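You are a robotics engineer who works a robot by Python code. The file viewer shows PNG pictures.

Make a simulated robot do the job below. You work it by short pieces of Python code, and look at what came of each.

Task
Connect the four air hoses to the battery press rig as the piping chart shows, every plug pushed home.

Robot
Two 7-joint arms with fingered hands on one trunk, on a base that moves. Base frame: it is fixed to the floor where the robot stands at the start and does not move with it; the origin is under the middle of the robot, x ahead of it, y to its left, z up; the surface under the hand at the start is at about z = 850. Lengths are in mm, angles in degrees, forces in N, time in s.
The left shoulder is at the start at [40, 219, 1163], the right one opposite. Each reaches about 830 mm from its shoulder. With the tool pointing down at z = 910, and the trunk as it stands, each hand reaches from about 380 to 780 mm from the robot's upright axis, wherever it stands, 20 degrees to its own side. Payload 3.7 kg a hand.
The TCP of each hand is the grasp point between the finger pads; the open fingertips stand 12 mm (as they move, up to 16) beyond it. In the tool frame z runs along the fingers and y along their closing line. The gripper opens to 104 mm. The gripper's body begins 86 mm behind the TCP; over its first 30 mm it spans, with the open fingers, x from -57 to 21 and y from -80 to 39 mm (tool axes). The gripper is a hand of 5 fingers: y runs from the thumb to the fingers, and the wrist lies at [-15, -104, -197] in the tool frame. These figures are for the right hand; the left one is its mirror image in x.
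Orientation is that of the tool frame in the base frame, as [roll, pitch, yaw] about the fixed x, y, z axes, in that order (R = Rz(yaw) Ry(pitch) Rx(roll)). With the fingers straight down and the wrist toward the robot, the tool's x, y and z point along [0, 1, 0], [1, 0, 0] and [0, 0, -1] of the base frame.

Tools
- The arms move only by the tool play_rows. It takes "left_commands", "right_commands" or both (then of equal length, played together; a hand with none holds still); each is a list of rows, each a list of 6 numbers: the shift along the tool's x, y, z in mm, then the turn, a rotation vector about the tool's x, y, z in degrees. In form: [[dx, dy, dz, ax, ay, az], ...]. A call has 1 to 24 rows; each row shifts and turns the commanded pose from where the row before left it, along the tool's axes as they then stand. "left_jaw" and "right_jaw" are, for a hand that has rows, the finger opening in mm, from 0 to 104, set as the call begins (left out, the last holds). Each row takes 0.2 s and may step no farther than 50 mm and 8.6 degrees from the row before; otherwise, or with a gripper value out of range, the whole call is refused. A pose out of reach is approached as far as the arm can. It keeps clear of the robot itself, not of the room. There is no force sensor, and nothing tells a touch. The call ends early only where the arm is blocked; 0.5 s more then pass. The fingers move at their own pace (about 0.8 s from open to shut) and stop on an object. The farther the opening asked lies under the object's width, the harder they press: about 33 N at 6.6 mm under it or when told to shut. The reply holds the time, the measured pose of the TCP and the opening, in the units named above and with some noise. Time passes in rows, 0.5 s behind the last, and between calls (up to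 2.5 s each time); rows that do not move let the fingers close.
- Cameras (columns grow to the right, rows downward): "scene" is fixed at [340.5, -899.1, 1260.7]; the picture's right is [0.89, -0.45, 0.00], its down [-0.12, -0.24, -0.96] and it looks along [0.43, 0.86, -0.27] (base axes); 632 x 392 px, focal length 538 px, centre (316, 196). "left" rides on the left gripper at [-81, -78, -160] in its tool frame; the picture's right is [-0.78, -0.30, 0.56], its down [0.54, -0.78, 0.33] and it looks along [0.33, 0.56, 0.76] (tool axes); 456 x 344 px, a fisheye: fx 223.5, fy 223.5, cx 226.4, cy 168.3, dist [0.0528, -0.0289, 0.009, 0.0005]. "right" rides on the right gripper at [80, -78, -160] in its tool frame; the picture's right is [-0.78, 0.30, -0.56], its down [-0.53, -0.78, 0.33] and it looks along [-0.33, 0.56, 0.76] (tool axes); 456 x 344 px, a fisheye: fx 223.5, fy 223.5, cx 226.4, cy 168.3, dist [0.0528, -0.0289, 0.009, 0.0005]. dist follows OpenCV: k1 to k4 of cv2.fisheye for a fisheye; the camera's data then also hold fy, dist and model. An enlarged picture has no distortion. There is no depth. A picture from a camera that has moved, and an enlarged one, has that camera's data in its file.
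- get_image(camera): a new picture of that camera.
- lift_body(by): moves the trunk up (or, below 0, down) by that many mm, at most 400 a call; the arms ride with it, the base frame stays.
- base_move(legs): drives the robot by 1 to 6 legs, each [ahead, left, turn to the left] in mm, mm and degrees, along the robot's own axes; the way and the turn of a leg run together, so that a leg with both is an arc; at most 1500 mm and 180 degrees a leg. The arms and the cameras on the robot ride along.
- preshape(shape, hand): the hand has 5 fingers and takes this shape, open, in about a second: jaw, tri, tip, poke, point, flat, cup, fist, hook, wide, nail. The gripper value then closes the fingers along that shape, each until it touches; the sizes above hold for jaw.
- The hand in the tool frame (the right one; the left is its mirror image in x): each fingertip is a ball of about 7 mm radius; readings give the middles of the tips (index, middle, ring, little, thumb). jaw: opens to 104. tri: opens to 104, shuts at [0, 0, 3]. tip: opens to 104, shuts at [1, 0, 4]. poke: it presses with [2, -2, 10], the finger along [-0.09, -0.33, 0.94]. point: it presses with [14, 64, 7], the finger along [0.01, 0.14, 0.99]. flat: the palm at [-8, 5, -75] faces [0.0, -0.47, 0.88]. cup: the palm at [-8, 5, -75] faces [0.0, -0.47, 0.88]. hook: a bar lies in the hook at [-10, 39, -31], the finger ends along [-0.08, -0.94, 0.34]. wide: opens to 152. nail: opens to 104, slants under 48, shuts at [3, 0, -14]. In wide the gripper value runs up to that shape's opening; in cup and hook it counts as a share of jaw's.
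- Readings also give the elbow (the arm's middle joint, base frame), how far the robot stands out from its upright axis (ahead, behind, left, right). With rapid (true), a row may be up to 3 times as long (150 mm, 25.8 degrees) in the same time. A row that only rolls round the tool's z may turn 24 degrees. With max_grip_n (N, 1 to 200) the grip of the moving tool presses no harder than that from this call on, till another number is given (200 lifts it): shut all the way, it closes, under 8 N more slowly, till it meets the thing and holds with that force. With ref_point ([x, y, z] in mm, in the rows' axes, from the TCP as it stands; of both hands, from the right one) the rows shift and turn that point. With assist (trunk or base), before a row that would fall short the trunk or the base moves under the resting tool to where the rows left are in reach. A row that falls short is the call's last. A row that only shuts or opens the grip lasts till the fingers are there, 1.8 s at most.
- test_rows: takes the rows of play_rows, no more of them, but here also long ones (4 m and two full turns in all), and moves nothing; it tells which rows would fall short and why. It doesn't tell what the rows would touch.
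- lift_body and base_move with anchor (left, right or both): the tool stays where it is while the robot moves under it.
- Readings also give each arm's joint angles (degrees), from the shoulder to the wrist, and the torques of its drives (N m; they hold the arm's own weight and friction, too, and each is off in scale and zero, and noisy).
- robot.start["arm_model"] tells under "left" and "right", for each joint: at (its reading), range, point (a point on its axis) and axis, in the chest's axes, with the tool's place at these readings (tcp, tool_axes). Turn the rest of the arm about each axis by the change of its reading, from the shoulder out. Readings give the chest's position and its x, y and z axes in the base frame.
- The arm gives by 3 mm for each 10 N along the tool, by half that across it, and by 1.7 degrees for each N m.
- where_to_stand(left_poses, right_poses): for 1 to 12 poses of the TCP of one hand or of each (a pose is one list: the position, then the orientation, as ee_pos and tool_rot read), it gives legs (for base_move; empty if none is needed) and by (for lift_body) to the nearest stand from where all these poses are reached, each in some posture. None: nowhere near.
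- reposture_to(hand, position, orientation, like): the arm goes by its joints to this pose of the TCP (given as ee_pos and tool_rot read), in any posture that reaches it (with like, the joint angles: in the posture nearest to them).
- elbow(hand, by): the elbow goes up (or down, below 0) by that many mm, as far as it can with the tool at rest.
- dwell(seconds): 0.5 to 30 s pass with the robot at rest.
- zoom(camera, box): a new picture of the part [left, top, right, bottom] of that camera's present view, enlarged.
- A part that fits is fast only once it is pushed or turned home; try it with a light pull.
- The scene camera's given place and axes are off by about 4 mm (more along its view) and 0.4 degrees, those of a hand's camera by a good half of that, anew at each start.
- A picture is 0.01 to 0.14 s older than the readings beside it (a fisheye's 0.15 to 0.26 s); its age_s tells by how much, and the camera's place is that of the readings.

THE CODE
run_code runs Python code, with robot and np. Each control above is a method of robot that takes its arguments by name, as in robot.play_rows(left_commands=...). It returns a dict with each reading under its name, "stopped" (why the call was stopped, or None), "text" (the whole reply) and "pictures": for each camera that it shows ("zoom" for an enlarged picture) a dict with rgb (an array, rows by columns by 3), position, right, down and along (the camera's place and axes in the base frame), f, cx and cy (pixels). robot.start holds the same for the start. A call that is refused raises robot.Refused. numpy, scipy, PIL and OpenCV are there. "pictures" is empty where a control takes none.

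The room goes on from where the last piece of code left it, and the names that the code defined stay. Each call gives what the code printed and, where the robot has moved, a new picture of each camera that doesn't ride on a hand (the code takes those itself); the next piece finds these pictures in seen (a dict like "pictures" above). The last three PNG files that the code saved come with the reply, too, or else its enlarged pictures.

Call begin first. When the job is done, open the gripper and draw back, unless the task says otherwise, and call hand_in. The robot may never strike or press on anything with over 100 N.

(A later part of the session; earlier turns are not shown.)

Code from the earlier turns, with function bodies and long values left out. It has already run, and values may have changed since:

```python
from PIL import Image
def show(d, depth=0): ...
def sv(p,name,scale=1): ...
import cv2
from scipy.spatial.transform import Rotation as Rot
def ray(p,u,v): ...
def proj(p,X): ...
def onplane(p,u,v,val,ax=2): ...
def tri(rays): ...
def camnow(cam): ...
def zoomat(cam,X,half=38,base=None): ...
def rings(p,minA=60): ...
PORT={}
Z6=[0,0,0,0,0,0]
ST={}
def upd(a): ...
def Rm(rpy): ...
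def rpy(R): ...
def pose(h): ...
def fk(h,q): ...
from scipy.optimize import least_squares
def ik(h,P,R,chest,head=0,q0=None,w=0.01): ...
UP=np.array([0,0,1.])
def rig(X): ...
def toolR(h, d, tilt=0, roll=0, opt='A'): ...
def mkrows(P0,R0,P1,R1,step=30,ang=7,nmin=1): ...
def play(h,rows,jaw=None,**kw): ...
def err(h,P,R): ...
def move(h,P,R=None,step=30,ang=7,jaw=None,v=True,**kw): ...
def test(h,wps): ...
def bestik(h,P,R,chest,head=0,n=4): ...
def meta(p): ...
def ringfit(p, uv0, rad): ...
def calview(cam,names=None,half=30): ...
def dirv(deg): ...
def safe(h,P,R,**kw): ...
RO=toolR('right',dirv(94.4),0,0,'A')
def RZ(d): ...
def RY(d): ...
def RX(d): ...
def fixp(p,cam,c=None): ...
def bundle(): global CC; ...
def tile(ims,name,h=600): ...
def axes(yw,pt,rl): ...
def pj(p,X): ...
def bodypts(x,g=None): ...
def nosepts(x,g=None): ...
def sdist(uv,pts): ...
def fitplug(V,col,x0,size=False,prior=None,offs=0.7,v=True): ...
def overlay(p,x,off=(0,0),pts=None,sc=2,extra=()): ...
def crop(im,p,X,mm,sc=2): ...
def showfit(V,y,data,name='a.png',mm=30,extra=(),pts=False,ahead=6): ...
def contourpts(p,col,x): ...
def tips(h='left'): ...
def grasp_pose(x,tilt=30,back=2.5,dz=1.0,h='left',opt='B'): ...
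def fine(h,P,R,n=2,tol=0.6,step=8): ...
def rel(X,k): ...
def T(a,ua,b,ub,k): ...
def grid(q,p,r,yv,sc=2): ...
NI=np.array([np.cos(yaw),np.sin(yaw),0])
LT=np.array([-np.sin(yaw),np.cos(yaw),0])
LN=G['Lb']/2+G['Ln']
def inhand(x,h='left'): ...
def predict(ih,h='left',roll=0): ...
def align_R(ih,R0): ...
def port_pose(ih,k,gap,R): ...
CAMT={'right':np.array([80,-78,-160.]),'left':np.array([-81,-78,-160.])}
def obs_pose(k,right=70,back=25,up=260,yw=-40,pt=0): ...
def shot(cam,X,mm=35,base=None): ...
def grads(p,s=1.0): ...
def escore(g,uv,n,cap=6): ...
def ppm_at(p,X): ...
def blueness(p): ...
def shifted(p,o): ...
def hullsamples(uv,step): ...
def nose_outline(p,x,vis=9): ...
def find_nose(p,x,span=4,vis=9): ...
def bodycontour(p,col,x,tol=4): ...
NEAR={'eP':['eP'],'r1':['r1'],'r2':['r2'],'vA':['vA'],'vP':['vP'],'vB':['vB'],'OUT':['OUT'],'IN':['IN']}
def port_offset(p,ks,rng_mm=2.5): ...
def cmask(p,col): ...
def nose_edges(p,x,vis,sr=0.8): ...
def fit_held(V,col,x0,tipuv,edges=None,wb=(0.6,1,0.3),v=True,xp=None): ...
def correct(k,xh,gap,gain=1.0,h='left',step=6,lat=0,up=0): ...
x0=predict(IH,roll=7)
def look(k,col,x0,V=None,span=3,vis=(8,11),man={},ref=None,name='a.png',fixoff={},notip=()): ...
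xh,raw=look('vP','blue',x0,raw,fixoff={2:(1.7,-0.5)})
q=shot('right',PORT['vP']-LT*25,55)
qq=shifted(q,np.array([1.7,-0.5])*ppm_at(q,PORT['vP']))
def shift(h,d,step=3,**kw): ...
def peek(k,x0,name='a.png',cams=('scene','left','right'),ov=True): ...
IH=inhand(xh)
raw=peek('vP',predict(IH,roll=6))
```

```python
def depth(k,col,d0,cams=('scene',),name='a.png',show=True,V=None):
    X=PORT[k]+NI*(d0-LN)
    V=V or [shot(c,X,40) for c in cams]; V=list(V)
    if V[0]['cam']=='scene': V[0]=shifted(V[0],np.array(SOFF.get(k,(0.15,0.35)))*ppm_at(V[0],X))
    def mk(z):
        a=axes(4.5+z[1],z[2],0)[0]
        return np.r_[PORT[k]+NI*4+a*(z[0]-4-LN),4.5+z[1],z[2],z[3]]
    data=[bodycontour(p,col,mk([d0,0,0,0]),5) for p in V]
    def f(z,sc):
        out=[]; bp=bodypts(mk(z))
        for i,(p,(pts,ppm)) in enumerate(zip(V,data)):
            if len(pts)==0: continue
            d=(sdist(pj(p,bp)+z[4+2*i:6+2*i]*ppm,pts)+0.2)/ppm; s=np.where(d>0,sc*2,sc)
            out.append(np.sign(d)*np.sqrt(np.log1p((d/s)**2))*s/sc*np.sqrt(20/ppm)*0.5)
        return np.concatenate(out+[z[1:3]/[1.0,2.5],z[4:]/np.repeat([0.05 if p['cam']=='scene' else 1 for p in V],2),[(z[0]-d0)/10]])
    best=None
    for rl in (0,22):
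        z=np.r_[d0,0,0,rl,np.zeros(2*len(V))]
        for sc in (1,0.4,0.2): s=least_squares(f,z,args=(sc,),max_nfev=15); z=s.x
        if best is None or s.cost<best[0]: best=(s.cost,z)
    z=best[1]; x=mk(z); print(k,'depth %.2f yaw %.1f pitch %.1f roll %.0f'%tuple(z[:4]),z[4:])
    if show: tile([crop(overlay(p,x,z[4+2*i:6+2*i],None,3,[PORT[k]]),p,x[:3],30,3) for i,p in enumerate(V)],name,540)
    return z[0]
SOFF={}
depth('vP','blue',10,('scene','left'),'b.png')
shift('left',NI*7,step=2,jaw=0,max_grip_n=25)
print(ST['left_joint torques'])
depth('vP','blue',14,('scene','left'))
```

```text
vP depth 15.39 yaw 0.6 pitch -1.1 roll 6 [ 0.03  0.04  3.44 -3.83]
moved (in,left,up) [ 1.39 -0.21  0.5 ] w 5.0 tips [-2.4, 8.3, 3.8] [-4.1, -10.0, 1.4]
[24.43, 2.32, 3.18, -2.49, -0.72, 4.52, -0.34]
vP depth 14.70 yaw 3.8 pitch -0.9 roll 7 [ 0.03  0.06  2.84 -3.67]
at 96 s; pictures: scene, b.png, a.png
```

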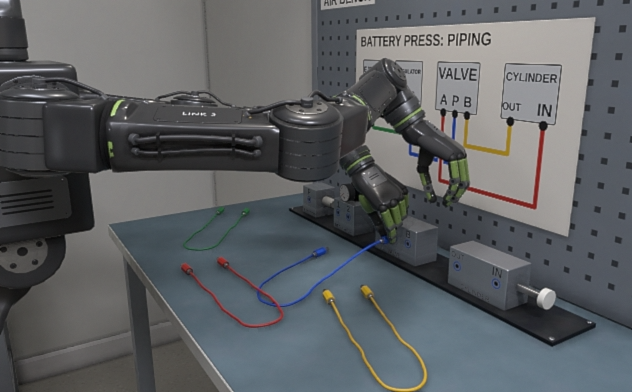

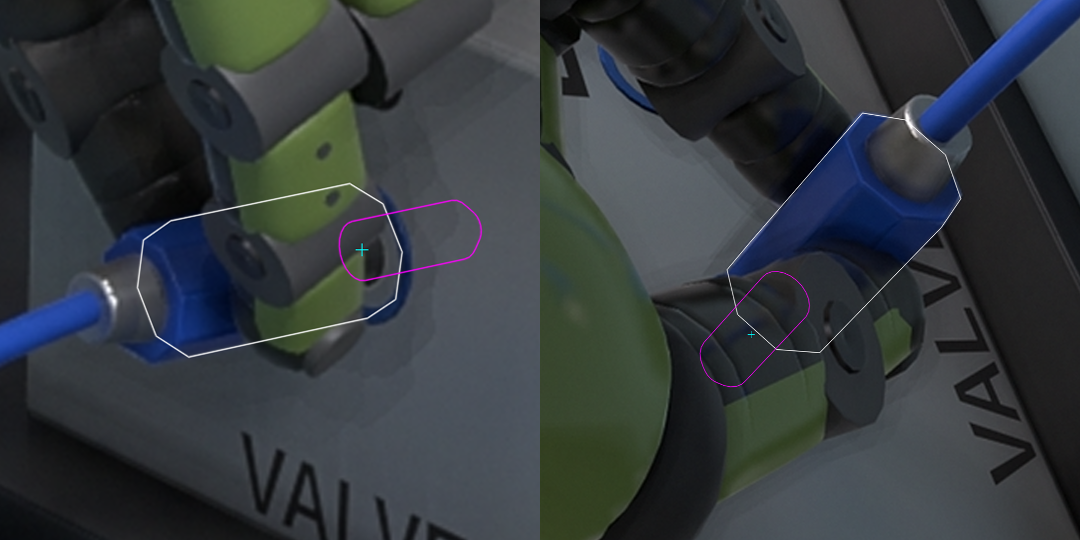

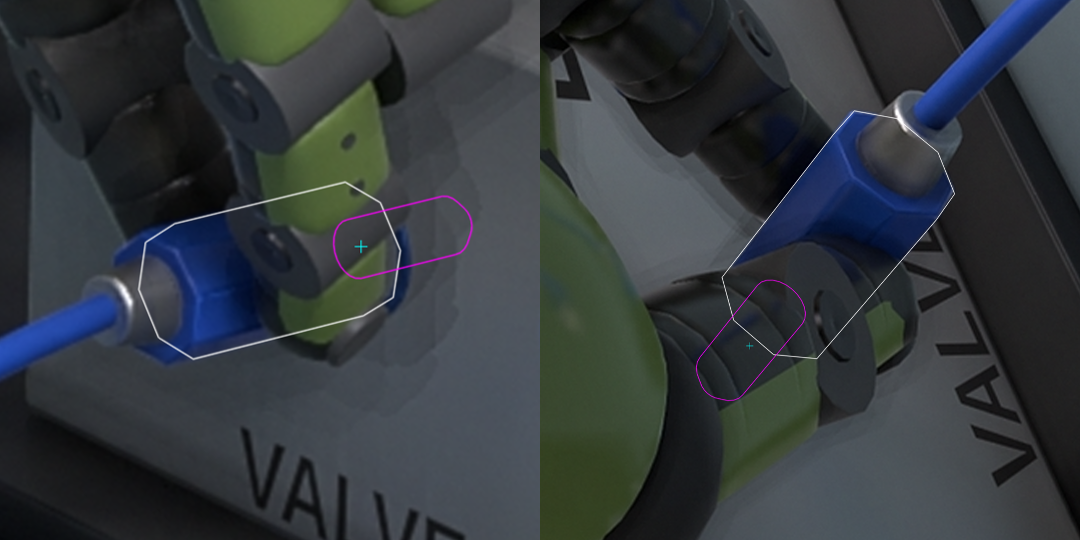

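```python
shift('left',-NI*3,step=2)
print(ST['left_joint torques'])
Po,Ro=obs_pose('vP',right=190,back=15,up=200,yw=-20,pt=-10); print(Po)
R=Rot.from_rotvec(NI*np.radians(35)).as_matrix()@RZ(-20)@RO; C=PORT['vP']-LT*200-NI*15+UP*170; Po=C-R@CAMT['right']; print(Po,R@[0,0,1],Po+R@[-15,-104,-197])
```

```text
moved (in,left,up) [-1.34 -0.4  -0.2 ] w 4.8 tips [-2.4, 8.3, 3.8] [-3.0, -9.8, 1.6]
[24.52, 1.72, 3.19, -1.73, -0.57, 3.53, -0.19]
[1004.51 -367.54  953.89]
[ 971.74 -258.58  877.36] [-0.05  0.57 -0.82] [ 876.71 -361.61 1051.15]
at 96 s; pictures: scene
```

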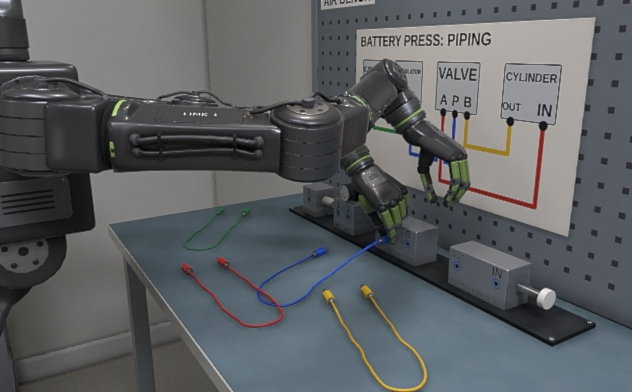

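```python
shift('left',-NI*4,step=2)
print(ST['left_joint torques'])
play('left',[Z6]*3,jaw=26)
shift('left',-NI*25+UP*25,step=6)
shift('left',-NI*35+UP*10,step=15)
Po,Ro=obs_pose('vP',right=0,back=35,up=255,yw=-35); safe('right',Po,Ro)
x0=np.r_[PORT['vP']+NI*(10.5-LN),4.5,0,5]
raw=peek('vP',x0)
```

```text
moved (in,left,up) [-0.4   1.24  0.4 ] w 4.7 tips [-2.4, 8.3, 3.8] [-1.9, -10.0, 1.6]
[23.0, 0.36, 3.73, -0.19, -0.12, 1.85, -0.03]
moved (in,left,up) [-24.46  -2.39  26.6 ] w 25.0 tips [-0.3, 21.3, 3.5] [-0.2, -21.0, 2.9]
moved (in,left,up) [-35.68  -0.9   10.  ] w 25.0 tips [-0.3, 21.3, 3.5] [-0.2, -21.0, 2.9]
right at [ 917.7 -181.4  991. ] err [ 0.14 -0.23 -0.89] [-0.07 -0.31  0.3 ] q [  82.   39.  -73.   83. -134.   91. -107.] w 10.5
pred tip [10.5 -0.   0. ]
at 104 s; pictures: scene, a.png
```

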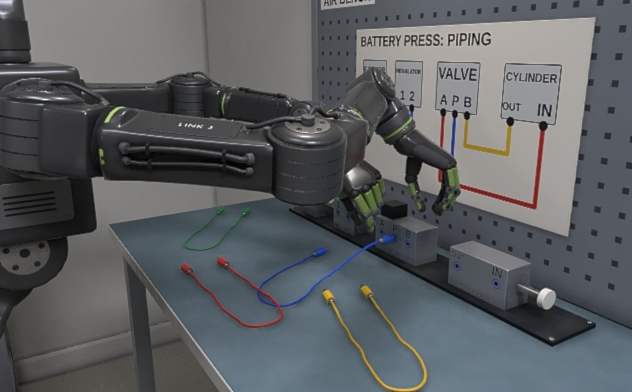

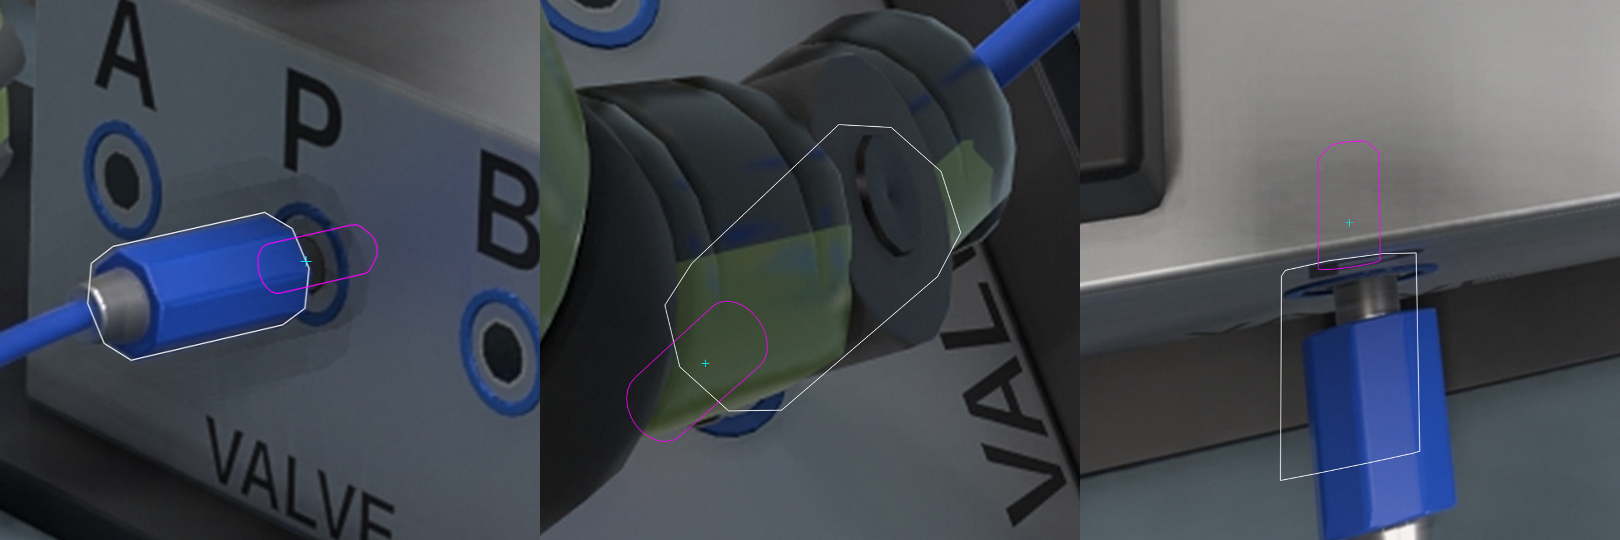

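```python
def force(h,q,dtau):
    p,r,pts,axs=fk(h,q); J=np.array([np.cross(a,(p-o)/1000) for a,o in zip(axs,pts)])
    w=np.array([1/1.5,1/1.5,1,1,1/.3,1/.3,1/.3])
    F=np.linalg.lstsq(J*w[:,None],np.array(dtau)*w,rcond=None)[0]
    F=np.array(ST['chest axes']).T@F
    return np.array([F@NI,F@LT,F[2]])
print(force('left',[82,-7,-93,38,102,-44,-58],np.array([24.43, 2.32, 3.18, -2.49, -0.72, 4.52, -0.34])-[22.46, 0.25, 3.64, -0.99, -0.15, 1.75, -0.11]))
upd(robot.dwell(seconds=0.5))
V=[shot('scene',x0[:3],40),shot('right',x0[:3]+NI*10,35)]
o,s,ppm=port_offset(V[1],['vP']); print(o/ppm,s)
V[1]=shifted(V[1],o)
y,data=fitplug(V,'blue',x0,offs=0.1); print(rel(y[:3]+axes(*y[3:6])[0]*LN,'vP'))
showfit(V,y,data,extra=[PORT['vP']])
```

```text
[13.68 -7.49 -3.66]
[ 0.65 -0.25] 0.10113053
plug [907.61 -72.13 897.58   6.46  -1.7    6.87] offs [ 0.28  0.28 -0.04  0.04] 
[10.13  0.16 -0.17]
at 104 s; pictures: scene, a.png
```

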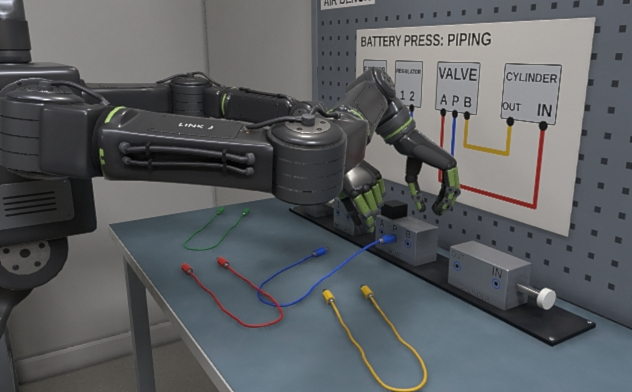

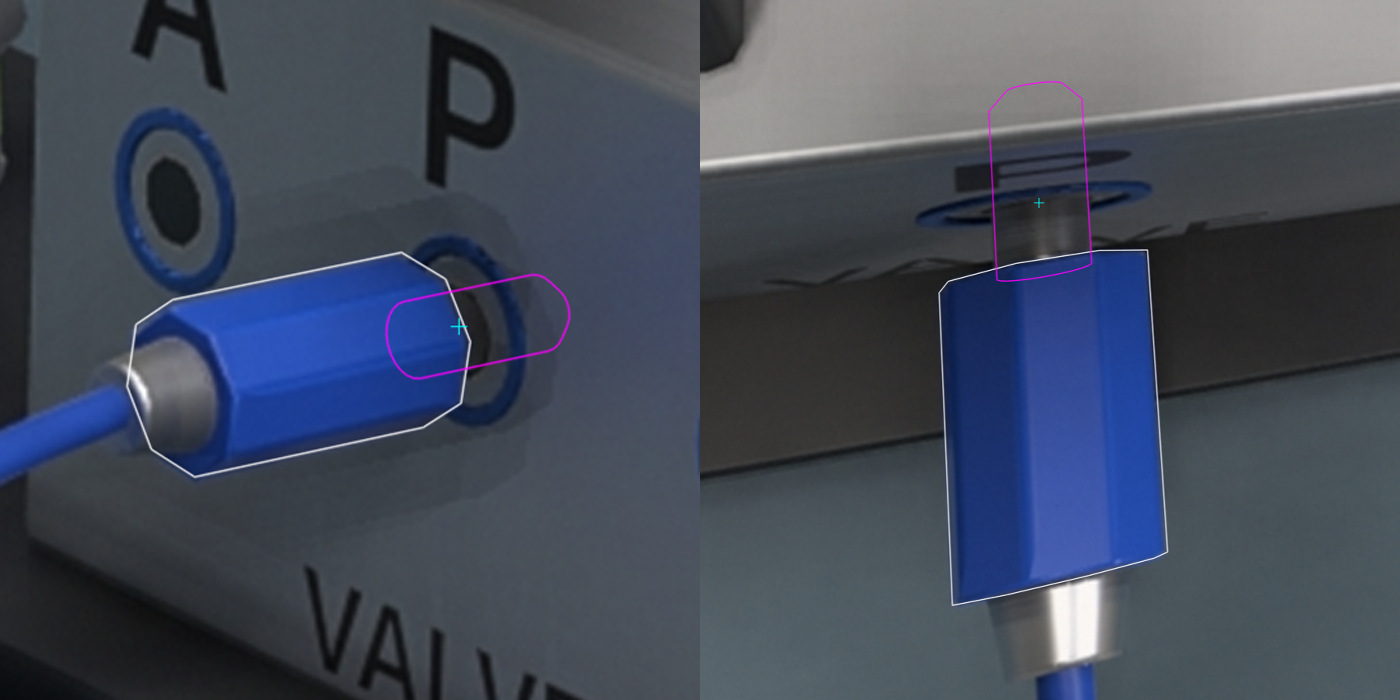

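```python
xp=y[:6].copy()
R45=toolR('left',NI,45,0,'B')
def regrasp_pose(k,d,R,back=2.0,dz=1.5,lat=0): return PORT[k]+NI*(d-LN-back)+UP*dz+LT*lat-R@np.array([0,0,3.3])
Pg=regrasp_pose('vP',10.1,R45,lat=-0.7)
safe('left',Pg-NI*20+UP*22,R45,jaw=28,step=15,ang=5)
move('left',Pg-NI*8+UP*8,R45,step=6)
move('left',Pg,R45,step=4)
upd(robot.dwell(seconds=0.5))
print([rel(t,'vP') for t in tips()])
raw=[shot('scene',xp[:3],40),shot('left',xp[:3],30),shot('right',xp[:3]+NI*10,35)]
tile([crop(overlay(p,xp,sc=3,extra=tips()),p,xp[:3],30,3) for p in raw],'a.png',540)
```

```text
left at [882.7 -72.  922.3] err [-0.59  1.92 -0.42] [-0.25  0.48 -0.21] q [  89.    1. -106.   74.   48.  -30.   -2.] w 26.7
left at [896.3 -71.8 908.4] err [ 1.05  1.18 -0.32] [ 0.15 -0.09  0.34] q [  87.   -1. -107.   69.   48.  -28.   -3.] w 26.7
left at [902.6 -74.  900.3] err [-0.63 -1.65 -0.42] [ 0.04 -0.5  -0.1 ] q [  86.   -2. -106.   66.   48.  -26.   -6.] w 26.7
[array([-21.31, -24.87,  -0.64]), array([-21.18,  19.83,   1.69])]
at 109 s; pictures: scene, a.png
```

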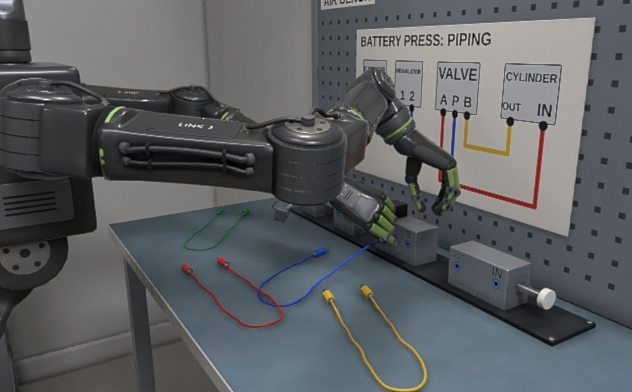

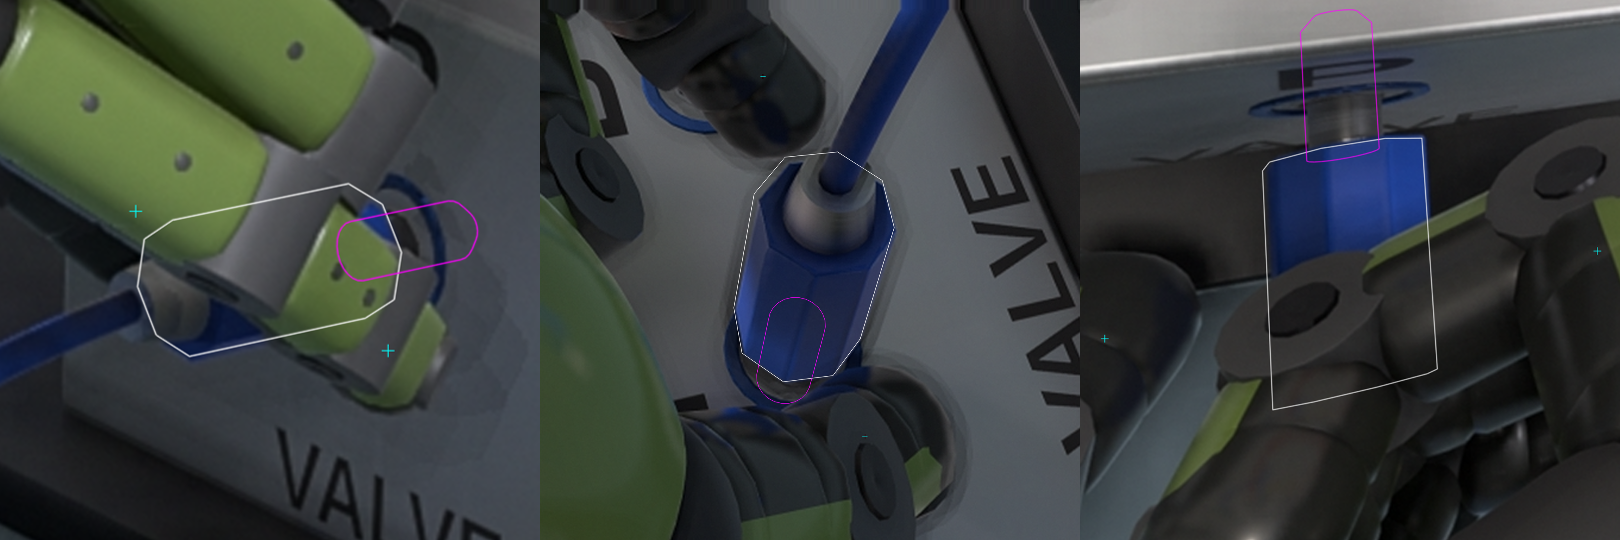

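```python
shift('left',LT*1.8+UP*0.7,step=2)
play('left',[Z6]*3,jaw=0,max_grip_n=28)
print([rel(t,'vP') for t in tips()],ST['left_grip_width'])
tau0=np.array(ST['left_joint torques'])
def F(): return force('left',ST['left_joint angles'],np.array(ST['left_joint torques'])-tau0)
for i in range(4):
    shift('left',NI*3-UP*0.8,step=1.5); print('  F',F(),rel(np.mean(tips(),0),'vP'))
upd(robot.dwell(seconds=0.5))
raw=[shot('scene',xp[:3],40),shot('left',xp[:3],30),shot('right',xp[:3]+NI*10,35)]
tile([crop(overlay(p,xp,sc=3,extra=tips()),p,xp[:3],30,3) for p in raw],'a.png',540)
```

```text
moved (in,left,up) [0.42 1.47 1.2 ] w 26.7 tips [-0.7, 22.5, 4.5] [1.0, -22.2, 2.9]
[array([-21.93, -10.6 ,   0.32]), array([-22.12,  10.7 ,   2.08])] 5.1
moved (in,left,up) [ 0.98 -0.28  0.2 ] w 5.1 tips [-1.4, 9.8, 3.7] [-1.0, -12.0, 1.9]
  F [ 3.46  0.07 -1.81] [-21.44   0.02   1.29]
moved (in,left,up) [ 1.23 -1.    0.7 ] w 5.2 tips [-1.4, 9.8, 3.7] [-2.8, -11.8, 2.7]
  F [ 8.97 -2.46 -4.13] [-20.57  -1.08   1.06]
moved (in,left,up) [ 1.12  1.52 -1.  ] w 5.1 tips [-1.4, 9.8, 3.7] [-3.8, -11.7, 3.4]
  F [12.22 -3.45 -4.73] [-19.55   0.39  -0.54]
moved (in,left,up) [-0.33 -0.38 -0.2 ] w 6.9 tips [-1.4, 9.8, 3.7] [-3.3, -12.3, 2.0]
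  F [15.23 -3.89 -5.26] [-20.2    0.3   -0.07]
at 116 s; pictures: scene, a.png
```

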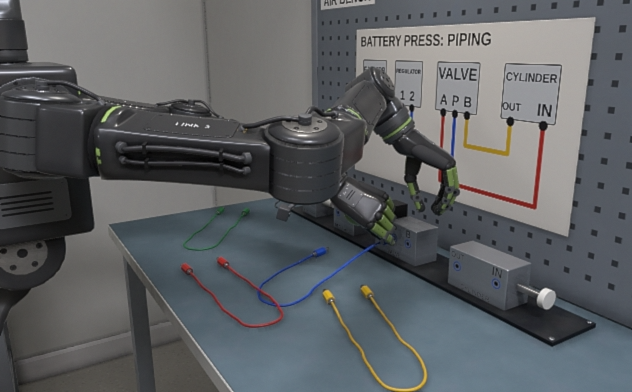

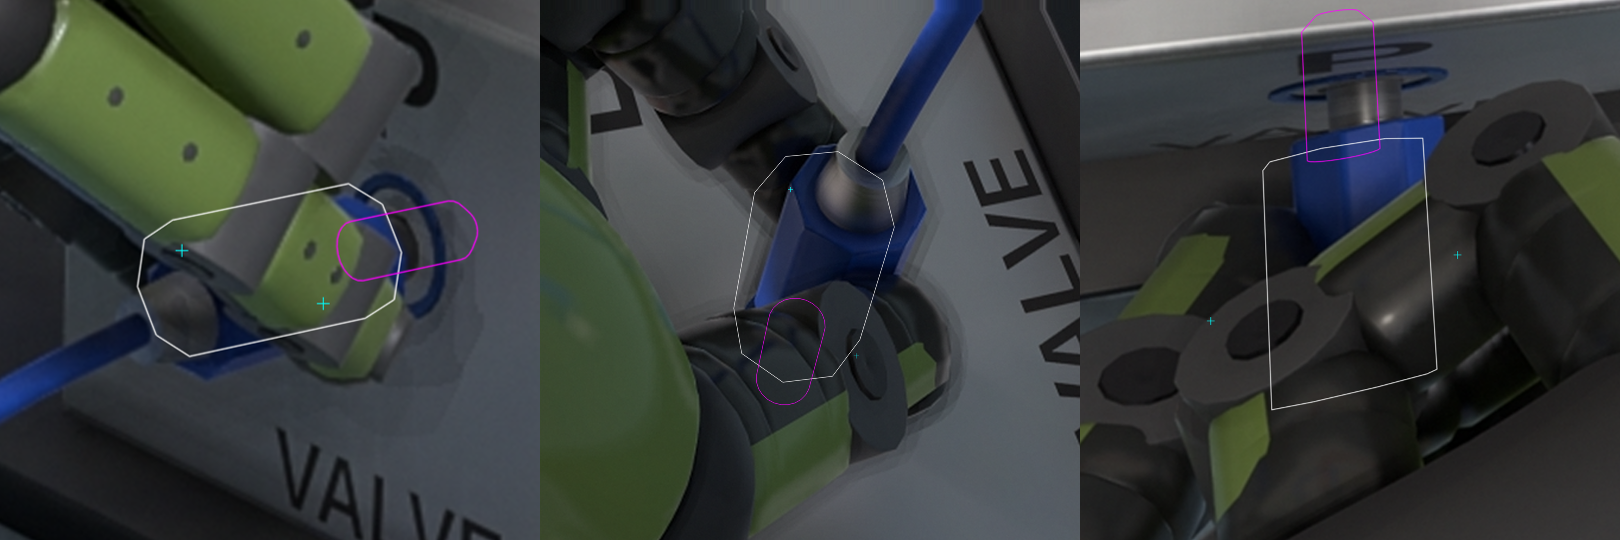

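```python
for i in range(6):
    f=F()
    if f[0]>33: break
    shift('left',NI*3-LT*np.clip(f[1]*0.3,-1.5,1.5)-UP*np.clip(f[2]*0.35,-2,2),step=2); t=rel(np.mean(tips(),0),'vP'); print('  F',F(),t)
    if t[0]>-16: break
upd(robot.dwell(seconds=0.5))
raw=[shot('scene',xp[:3],40),shot('left',xp[:3],30),shot('right',xp[:3]+NI*10,35)]
tile([crop(overlay(p,xp,sc=3,extra=tips()),p,xp[:3],30,3) for p in raw],'a.png',540)
```

```text
moved (in,left,up) [ 2.17 -1.78  0.5 ] w 6.9 tips [-2.0, 9.2, 4.5] [-3.3, -12.3, 2.0]
  F [18.74 -4.18 -3.07] [-17.89  -1.29  -0.17]
moved (in,left,up) [ 0.79 -0.16  2.1 ] w 6.8 tips [-2.0, 9.2, 4.5] [-4.4, -12.4, 2.1]
  F [19.79 -3.33 -2.64] [-17.44  -1.4    1.51]
moved (in,left,up) [ 4.1   1.08 -0.6 ] w 6.8 tips [-1.5, 10.4, 4.1] [-5.4, -12.4, 2.1]
  F [16.89 -1.54 -2.53] [-13.67  -0.92   0.87]
at 118 s; pictures: scene, a.png
```

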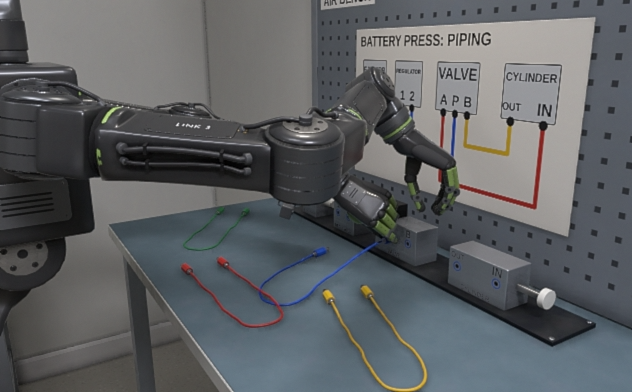

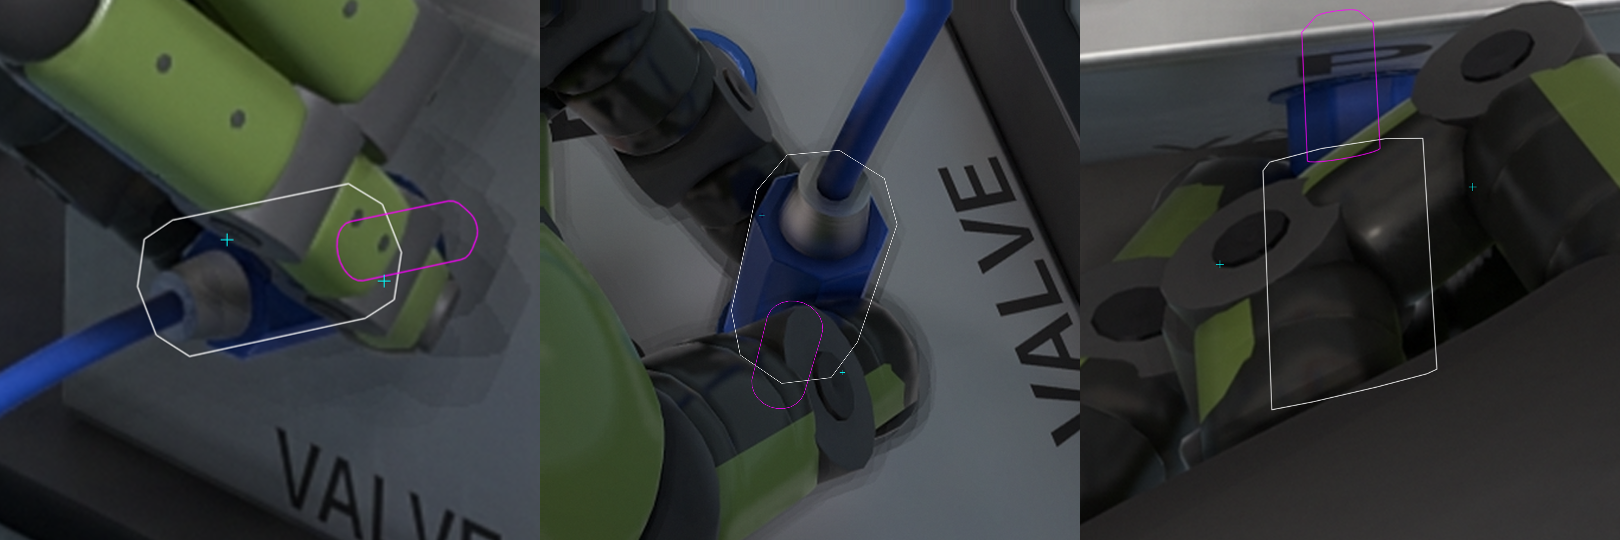

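```python
def stepF(d):
    f=F(); shift('left',NI*d-LT*np.clip(f[1]*0.3,-1.5,1.5)-UP*np.clip(f[2]*0.35,-2,2),step=2.5); t=rel(np.mean(tips(),0),'vP'); print('  F',F(),t)
stepF(3)
for i in range(6):
    f=F()
    if f[0]<-5: break
    d=-min(6,(f[0]+7)*0.75)
    shift('left',NI*d+UP*(-0.1*d),step=2.5); print('  F',F(),rel(np.mean(tips(),0),'vP'))
shift('left',NI*(-F()[0]*0.6),step=2.5); print(F())
play('left',[Z6]*3,jaw=26)
shift('left',-NI*22+UP*22,step=6)
shift('left',-NI*30+UP*15,step=15)
upd(robot.dwell(seconds=0.5))
x0=np.r_[PORT['vP']+NI*(16-LN),4.5,0,5]
V=[shot('scene',x0[:3],40),shot('right',x0[:3]+NI*10,35)]
tile([crop(overlay(p,x0,sc=3),p,x0[:3],30,3) for p in V]+[crop(cv2.resize(V[1]['rgb'],None,fx=3,fy=3),V[1],x0[:3],30,3)],'a.png',540)
```

```text
moved (in,left,up) [1.21 0.11 0.4 ] w 6.8 tips [-1.5, 10.4, 4.1] [-5.8, -11.7, 2.2]
  F [19.47 -1.67 -0.54] [-12.58  -1.16   1.1 ]
moved (in,left,up) [-0.2   0.02 -0.2 ] w 6.3 tips [-0.8, 10.0, 4.8] [-5.1, -12.5, 2.1]
  F [8.82 3.83 1.07] [-12.04  -0.53   1.18]
moved (in,left,up) [-2.06  1.87  1.  ] w 5.9 tips [-1.0, 11.7, 5.1] [-4.2, -10.9, 1.8]
  F [-1.86  6.61  3.56] [-13.85  -0.33   2.44]
moved (in,left,up) [ 0.15  0.59 -1.5 ] w 5.4 tips [-1.0, 11.7, 5.1] [-3.2, -11.1, 2.2]
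  F [-7.64  8.3   3.42] [-13.2    0.36   1.15]
moved (in,left,up) [ 0.53 -0.94  0.8 ] w 5.4 tips [-1.0, 11.7, 5.1] [-5.1, -12.0, 1.3]
[0.03 4.54 3.88]
moved (in,left,up) [-19.98   2.37  17.5 ] w 25.3 tips [0.4, 20.5, 4.2] [0.5, -21.5, 3.2]
moved (in,left,up) [-31.48   0.17  16.8 ] w 25.4 tips [0.4, 20.5, 4.2] [0.5, -21.5, 3.2]
at 127 s; pictures: scene, a.png
```

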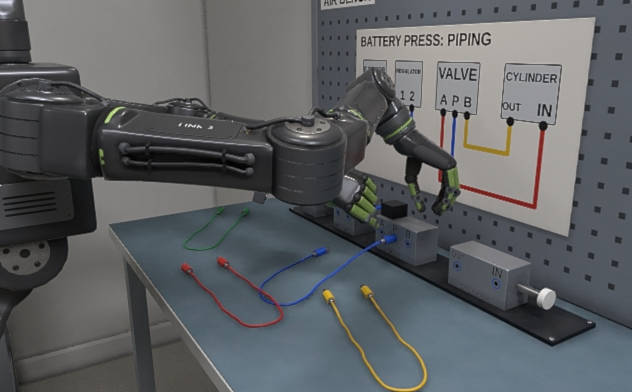

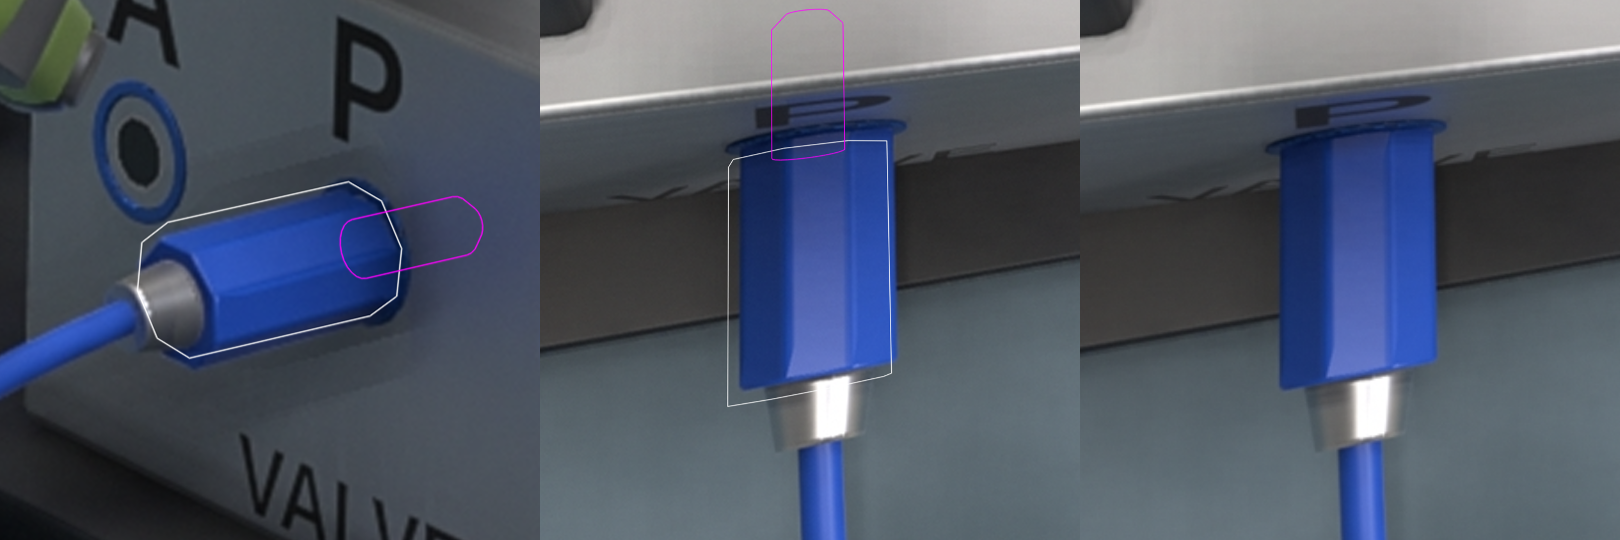

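```python
def cam_pose(C,yw=-35,pt=0):
    R=RZ(yw)@RY(pt)@RO; return np.array(C)-R@CAMT['right'],R
def rough(col,X,cam='scene'):
    pass
def measure(col,x0,cams=('scene','left','right'),name='a.png'):
    upd(robot.dwell(seconds=0.5)); x0=np.array(x0,float)
    V=[shot(c,x0[:3],38) for c in cams]
    y,data=fitplug(V,col,x0,prior=[30,30,3,30,2,5],offs=0.8); showfit(V,y,data,name)
    return y[:6]
S1=fixp(camnow('scene'),'scene'); X=onplane(S1,319,252.5,854.6); print(X)
safe('left',X+[-35,-18,75],toolR('left',dirv(28),45,0,'B'),jaw=26)
safe('right',*cam_pose(X+[40,-60,300]))
xb=measure('blue',np.r_[X,28,0,0])
```

```text
[807.64  22.67 854.6 ]
left at [772.7   3.6 929.7] err [ 0.06 -1.07  0.1 ] [-0.61  0.24  0.18] q [ 71.  10. -88. 108.  18. -79.  18.] w 25.4
right at [ 874.1 -146.9  995.1] err [ 0.04 -1.01  0.5 ] [-0.26  0.15 -0.2 ] q [  82.   40.  -73.   94. -133.   99.  -99.] w 10.5
plug [805.75  20.26 860.34  19.43   0.77  -3.36] offs [ 2.1   3.81  3.39  0.59 -0.55 -2.66]
at 130 s; pictures: scene, a.png
```

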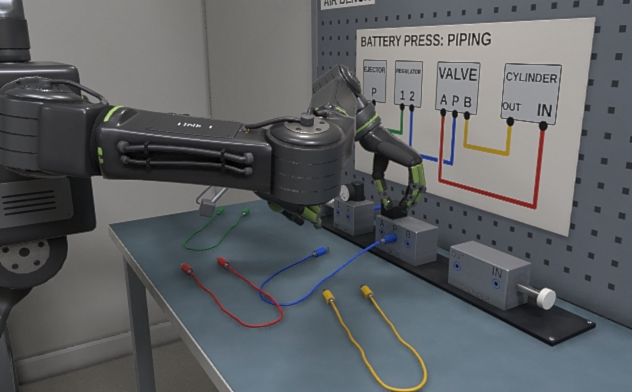

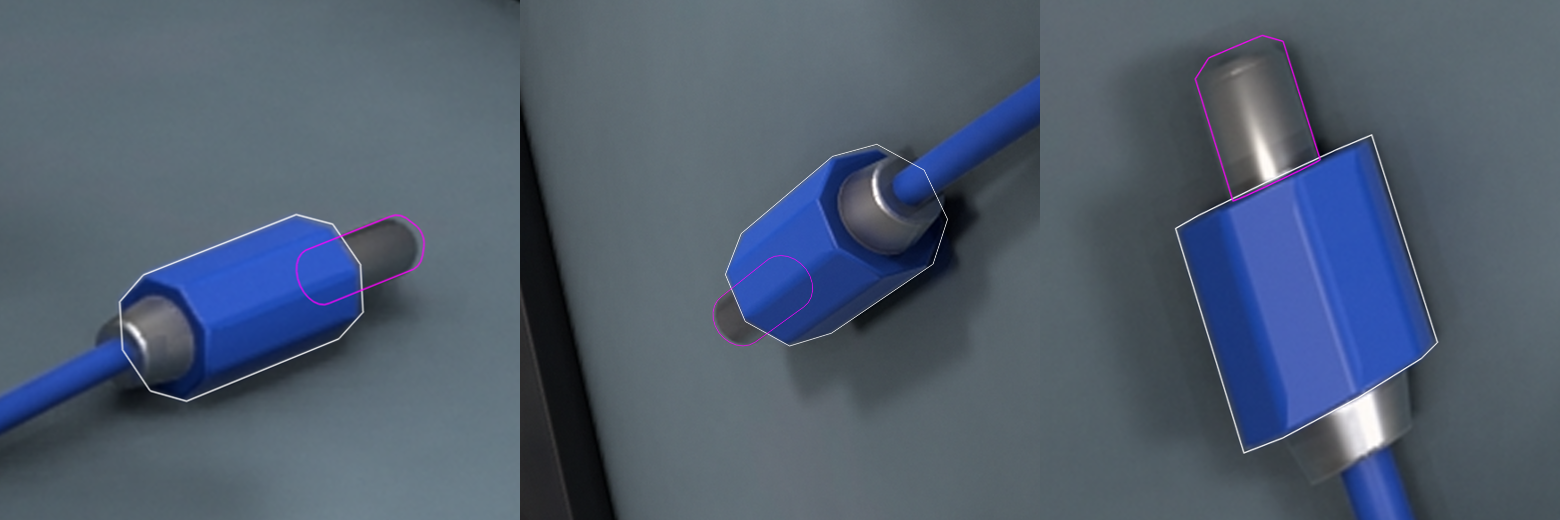

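```python
SB=[0.0]
def cmask(p,col):
    hsv=cv2.cvtColor(cv2.GaussianBlur(p['rgb'],(0,0),0.8),cv2.COLOR_RGB2HSV).astype(float)
    H,S,Vv=hsv[...,0]*2,hsv[...,1]/255,hsv[...,2]
    hc,hw,s0={'blue':(228,17,.38),'red':(0,18,.36),'yellow':(46,12,.38),'green':(137,24,.38)}[col]
    dh=np.abs((H-hc+180)%360-180)
    return ((dh<hw)&(S>s0+SB[0])&(Vv>48)).astype(np.uint8)
def measure(col,x0,cams=('scene','left','right'),name='a.png',dw=True):
    if dw: upd(robot.dwell(seconds=0.5))
    x0=np.array(x0,float); x0[2]=854.6
    V=[shot(c,x0[:3],38) for c in cams]; SB[0]=0.13
    y,data=fitplug(V,col,x0,prior=[30,30,0.3,30,1,3],offs=0.6); showfit(V,y,data,name); SB[0]=0
    return y[:6]
xb=measure('blue',xb,dw=False)
```

```text
plug [808.    22.67 855.81  19.65   0.46   2.91] offs [ 0.95  0.7   0.09 -1.06  1.08  0.2 ]
at 130 s; pictures: a.png
```

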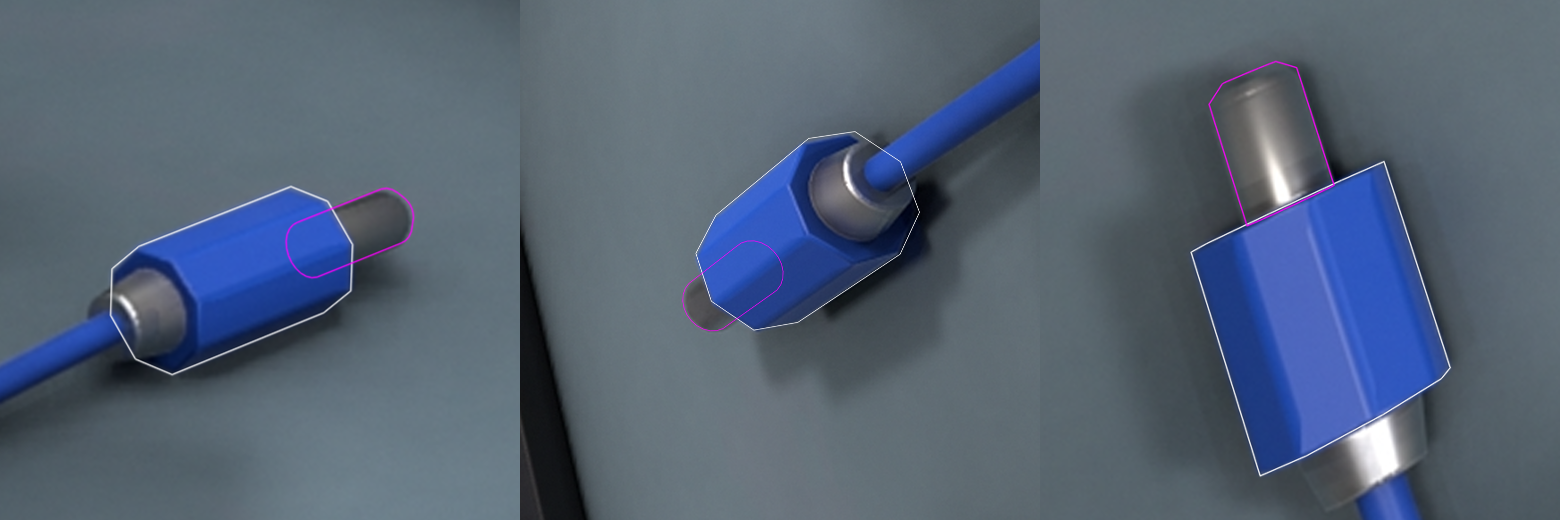

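```python
def pick(col,xb,tilt=45,zt=858.0,grip=10,lift=30,back=2.5):
    global tau0
    Pg,Rg=grasp_pose(xb,tilt,back=back); Pg[2]=zt+3.3*np.cos(np.radians(tilt))
    if not safe('left',Pg+[0,0,22],Rg,step=15,jaw=26): return
    move('left',Pg+[0,0,8],Rg,step=7,v=False)
    upd(robot.dwell(seconds=0.5)); p1=pose('left')[0]
    move('left',Pg,Rg,step=4)
    print('elbow',ST['left_elbow'],'tips',tips())
    play('left',[Z6]*4,jaw=0,max_grip_n=grip)
    pg,rg=pose('left'); ih=inhand(np.r_[xb[:2],854.6,xb[3],0,0])
    print('w',ST['left_grip_width'],ST['left_fingertips'][0],ST['left_fingertips'][4],pg)
    move('left',pg+[0,0,lift],rg,step=6)
    upd(robot.dwell(seconds=0.5))
    x0=predict(ih)
    V=[shot('scene',x0[:3],35),shot('left',x0[:3],30)]
    y,data=fit_held(V,col,x0,[None,None],wb=(0.6,1)); showfit(V,y,data,extra=tips())
    print('w',ST['left_grip_width'],ST['left_fingertips'][0],ST['left_fingertips'][4],'pred',x0)
    return ih,y[:6]
safe('right',*obs_pose('r2',right=0,back=30,up=270,yw=-35))
IH0,xh=pick('blue',xb)
```

```text
right at [ 909.7  -19.9 1007.8] err [-0.57  1.95  1.59] [ 0.04 -0.14  0.4 ] q [  85.   17.  -75.   74. -136.  100.  -97.] w 10.5
left at [804.8  19.7 881.8] err [ 1.28 -1.37 -0.53] [ 0.1   0.35 -0.04] q [ 68.  16. -90. 102.  18. -60.  11.] w 25.4
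left at [803.6  21.9 860.9] err [0.08 0.83 0.57] [ 0.33 -0.31 -0.24] q [ 67.  16. -92. 100.  14. -58.  13.] w 25.4
elbow [580.4, 360.4, 1042.6] tips [array([813.5 ,   3.66, 858.16]), array([798.93,  43.06, 859.09])]
w 8.8 [-0.9, 10.9, 4.6] [0.0, -13.8, 3.5] [804.3  21.4 862.5]
left at [805.2  21.2 889.8] err [ 0.9 -0.2 -2.7] [0.17 0.16 0.01] q [ 70.  17. -91. 103.  18. -61.  11.] w 9.8
plug [812.87  20.78 879.68  10.88  -3.22  -7.93] offs [ 0.    0.   -0.98  0.69]
w 9.8 [-0.9, 10.9, 4.6] [0.0, -13.5, 2.7] pred [808.88  22.69 881.59  19.66  -0.1    0.  ]
at 138 s; pictures: scene, a.png
```

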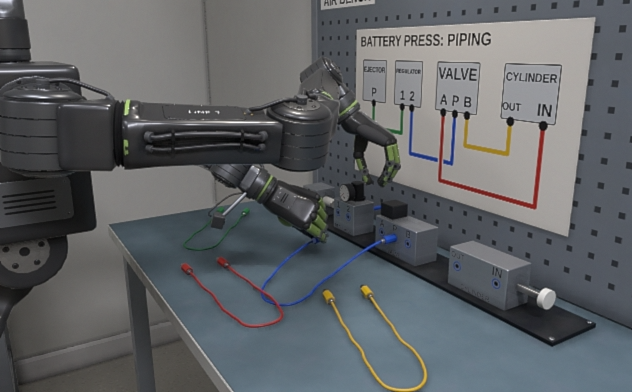

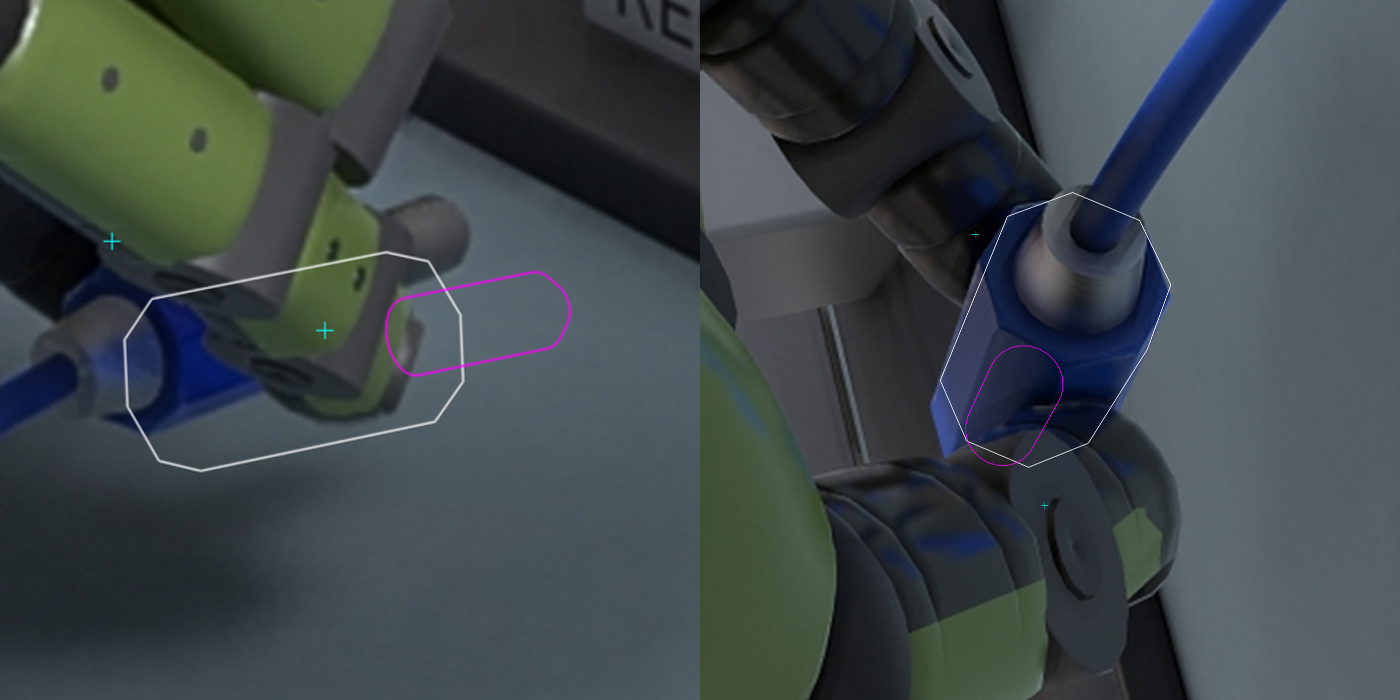

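```python
def carry(k,ih,gap=22,tilt=45,zc=None):
    Rp=align_R(ih,toolR('left',NI,tilt,0,'B')); Pp=port_pose(ih,k,gap,Rp)
    p,r=pose('left')
    if p[2]<Pp[2]-3: safe('left',[p[0],p[1],Pp[2]],r,step=10)
    safe('left',Pp-NI*15,Rp,step=12,ang=4)
    move('left',Pp,Rp,step=6)
    upd(robot.dwell(seconds=0.5))
carry('r2',IH0)
x0=predict(IH0)
xh,raw=look('r2','blue',x0,span=5)
```

```text
left at [804.7  20.5 905.2] err [-0.5  -0.9   1.09] [0. 0. 0.] q [ 71.  17. -90. 104.  21. -62.  10.] w 10.0
left at [844.6  86.1 904.1] err [ 0.24  2.45 -0.01] [-0.14 -0.01  0.11] q [ 78.  31. -95. 100.  40. -33. -12.] w 8.5
left at [859.1  85.  903.1] err [-0.22  0.17 -1.01] [-0.23  0.18  0.14] q [ 81.  29. -97.  96.  43. -31. -13.] w 8.5
scene port off mm [0.05 0.25] score 0.31 nose 1.4 | right port off mm [ 0.05 -0.3 ] score 0.13 nose 2.0 | plug [861.4   85.05 897.78   9.1    2.74  -6.38] offs [ 0.01 -0.    0.97 -0.86 -0.01 -0.  ]
tip rel port (in,left,up) [-23.94   2.4    2.95] yaw err 4.6 pitch 2.7
at 143 s; pictures: scene, a.png
```

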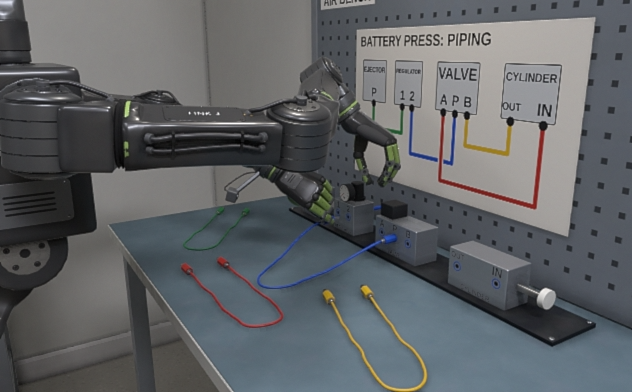

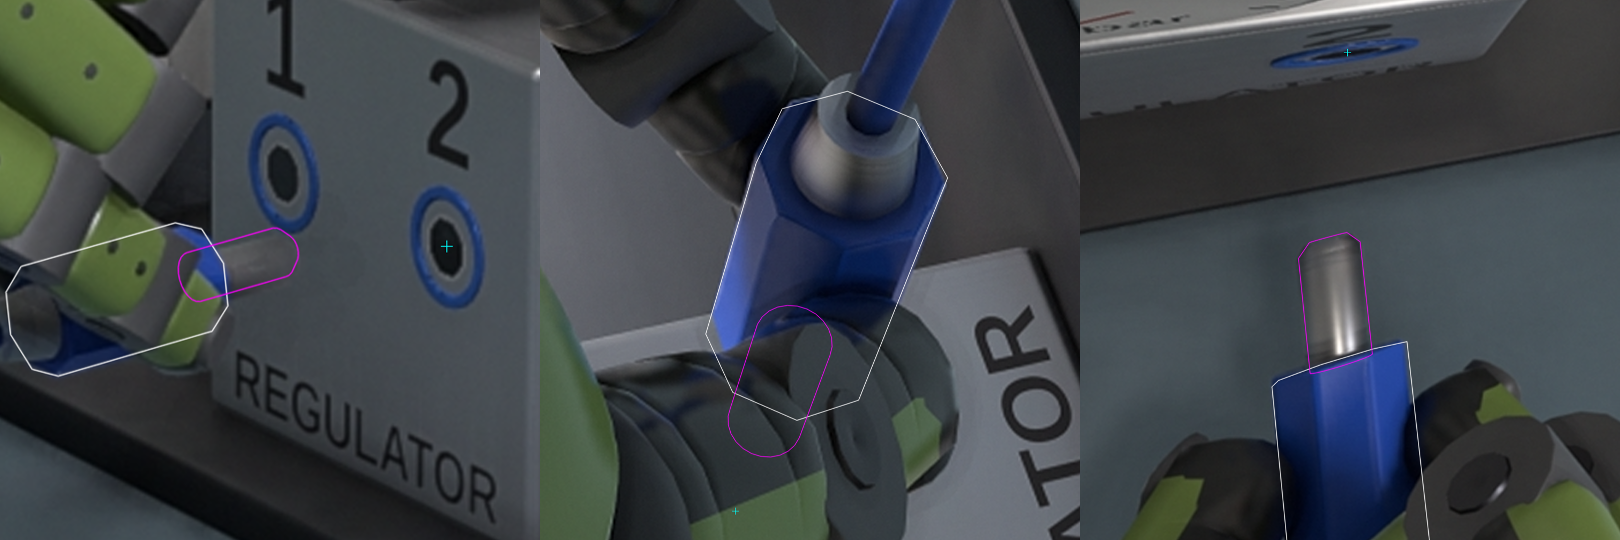

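```python
IH=correct('r2',xh,6); upd(robot.dwell(seconds=0.5))
xh,raw=look('r2','blue',predict(IH,roll=xh[5]))
```

```text
left at [876.7  85.2 902.9] err [-0.11 -1.01  1.25] [ 0.24 -0.14 -0.27] q [  89.   26. -107.   88.   67.  -20.  -30.] w 8.1
scene port off mm [0.2  0.25] score 0.24 nose 1.4 | right port off mm [ 0.15 -0.45] score 0.12 nose 3.8 | plug [880.7   87.18 896.05   0.01  -0.67  -2.66] offs [ 0.01 -0.01  0.78 -0.6   0.01  0.  ]
tip rel port (in,left,up) [-4.51 -1.53 -0.49] yaw err -4.5 pitch -0.7
at 145 s; pictures: scene, a.png
```

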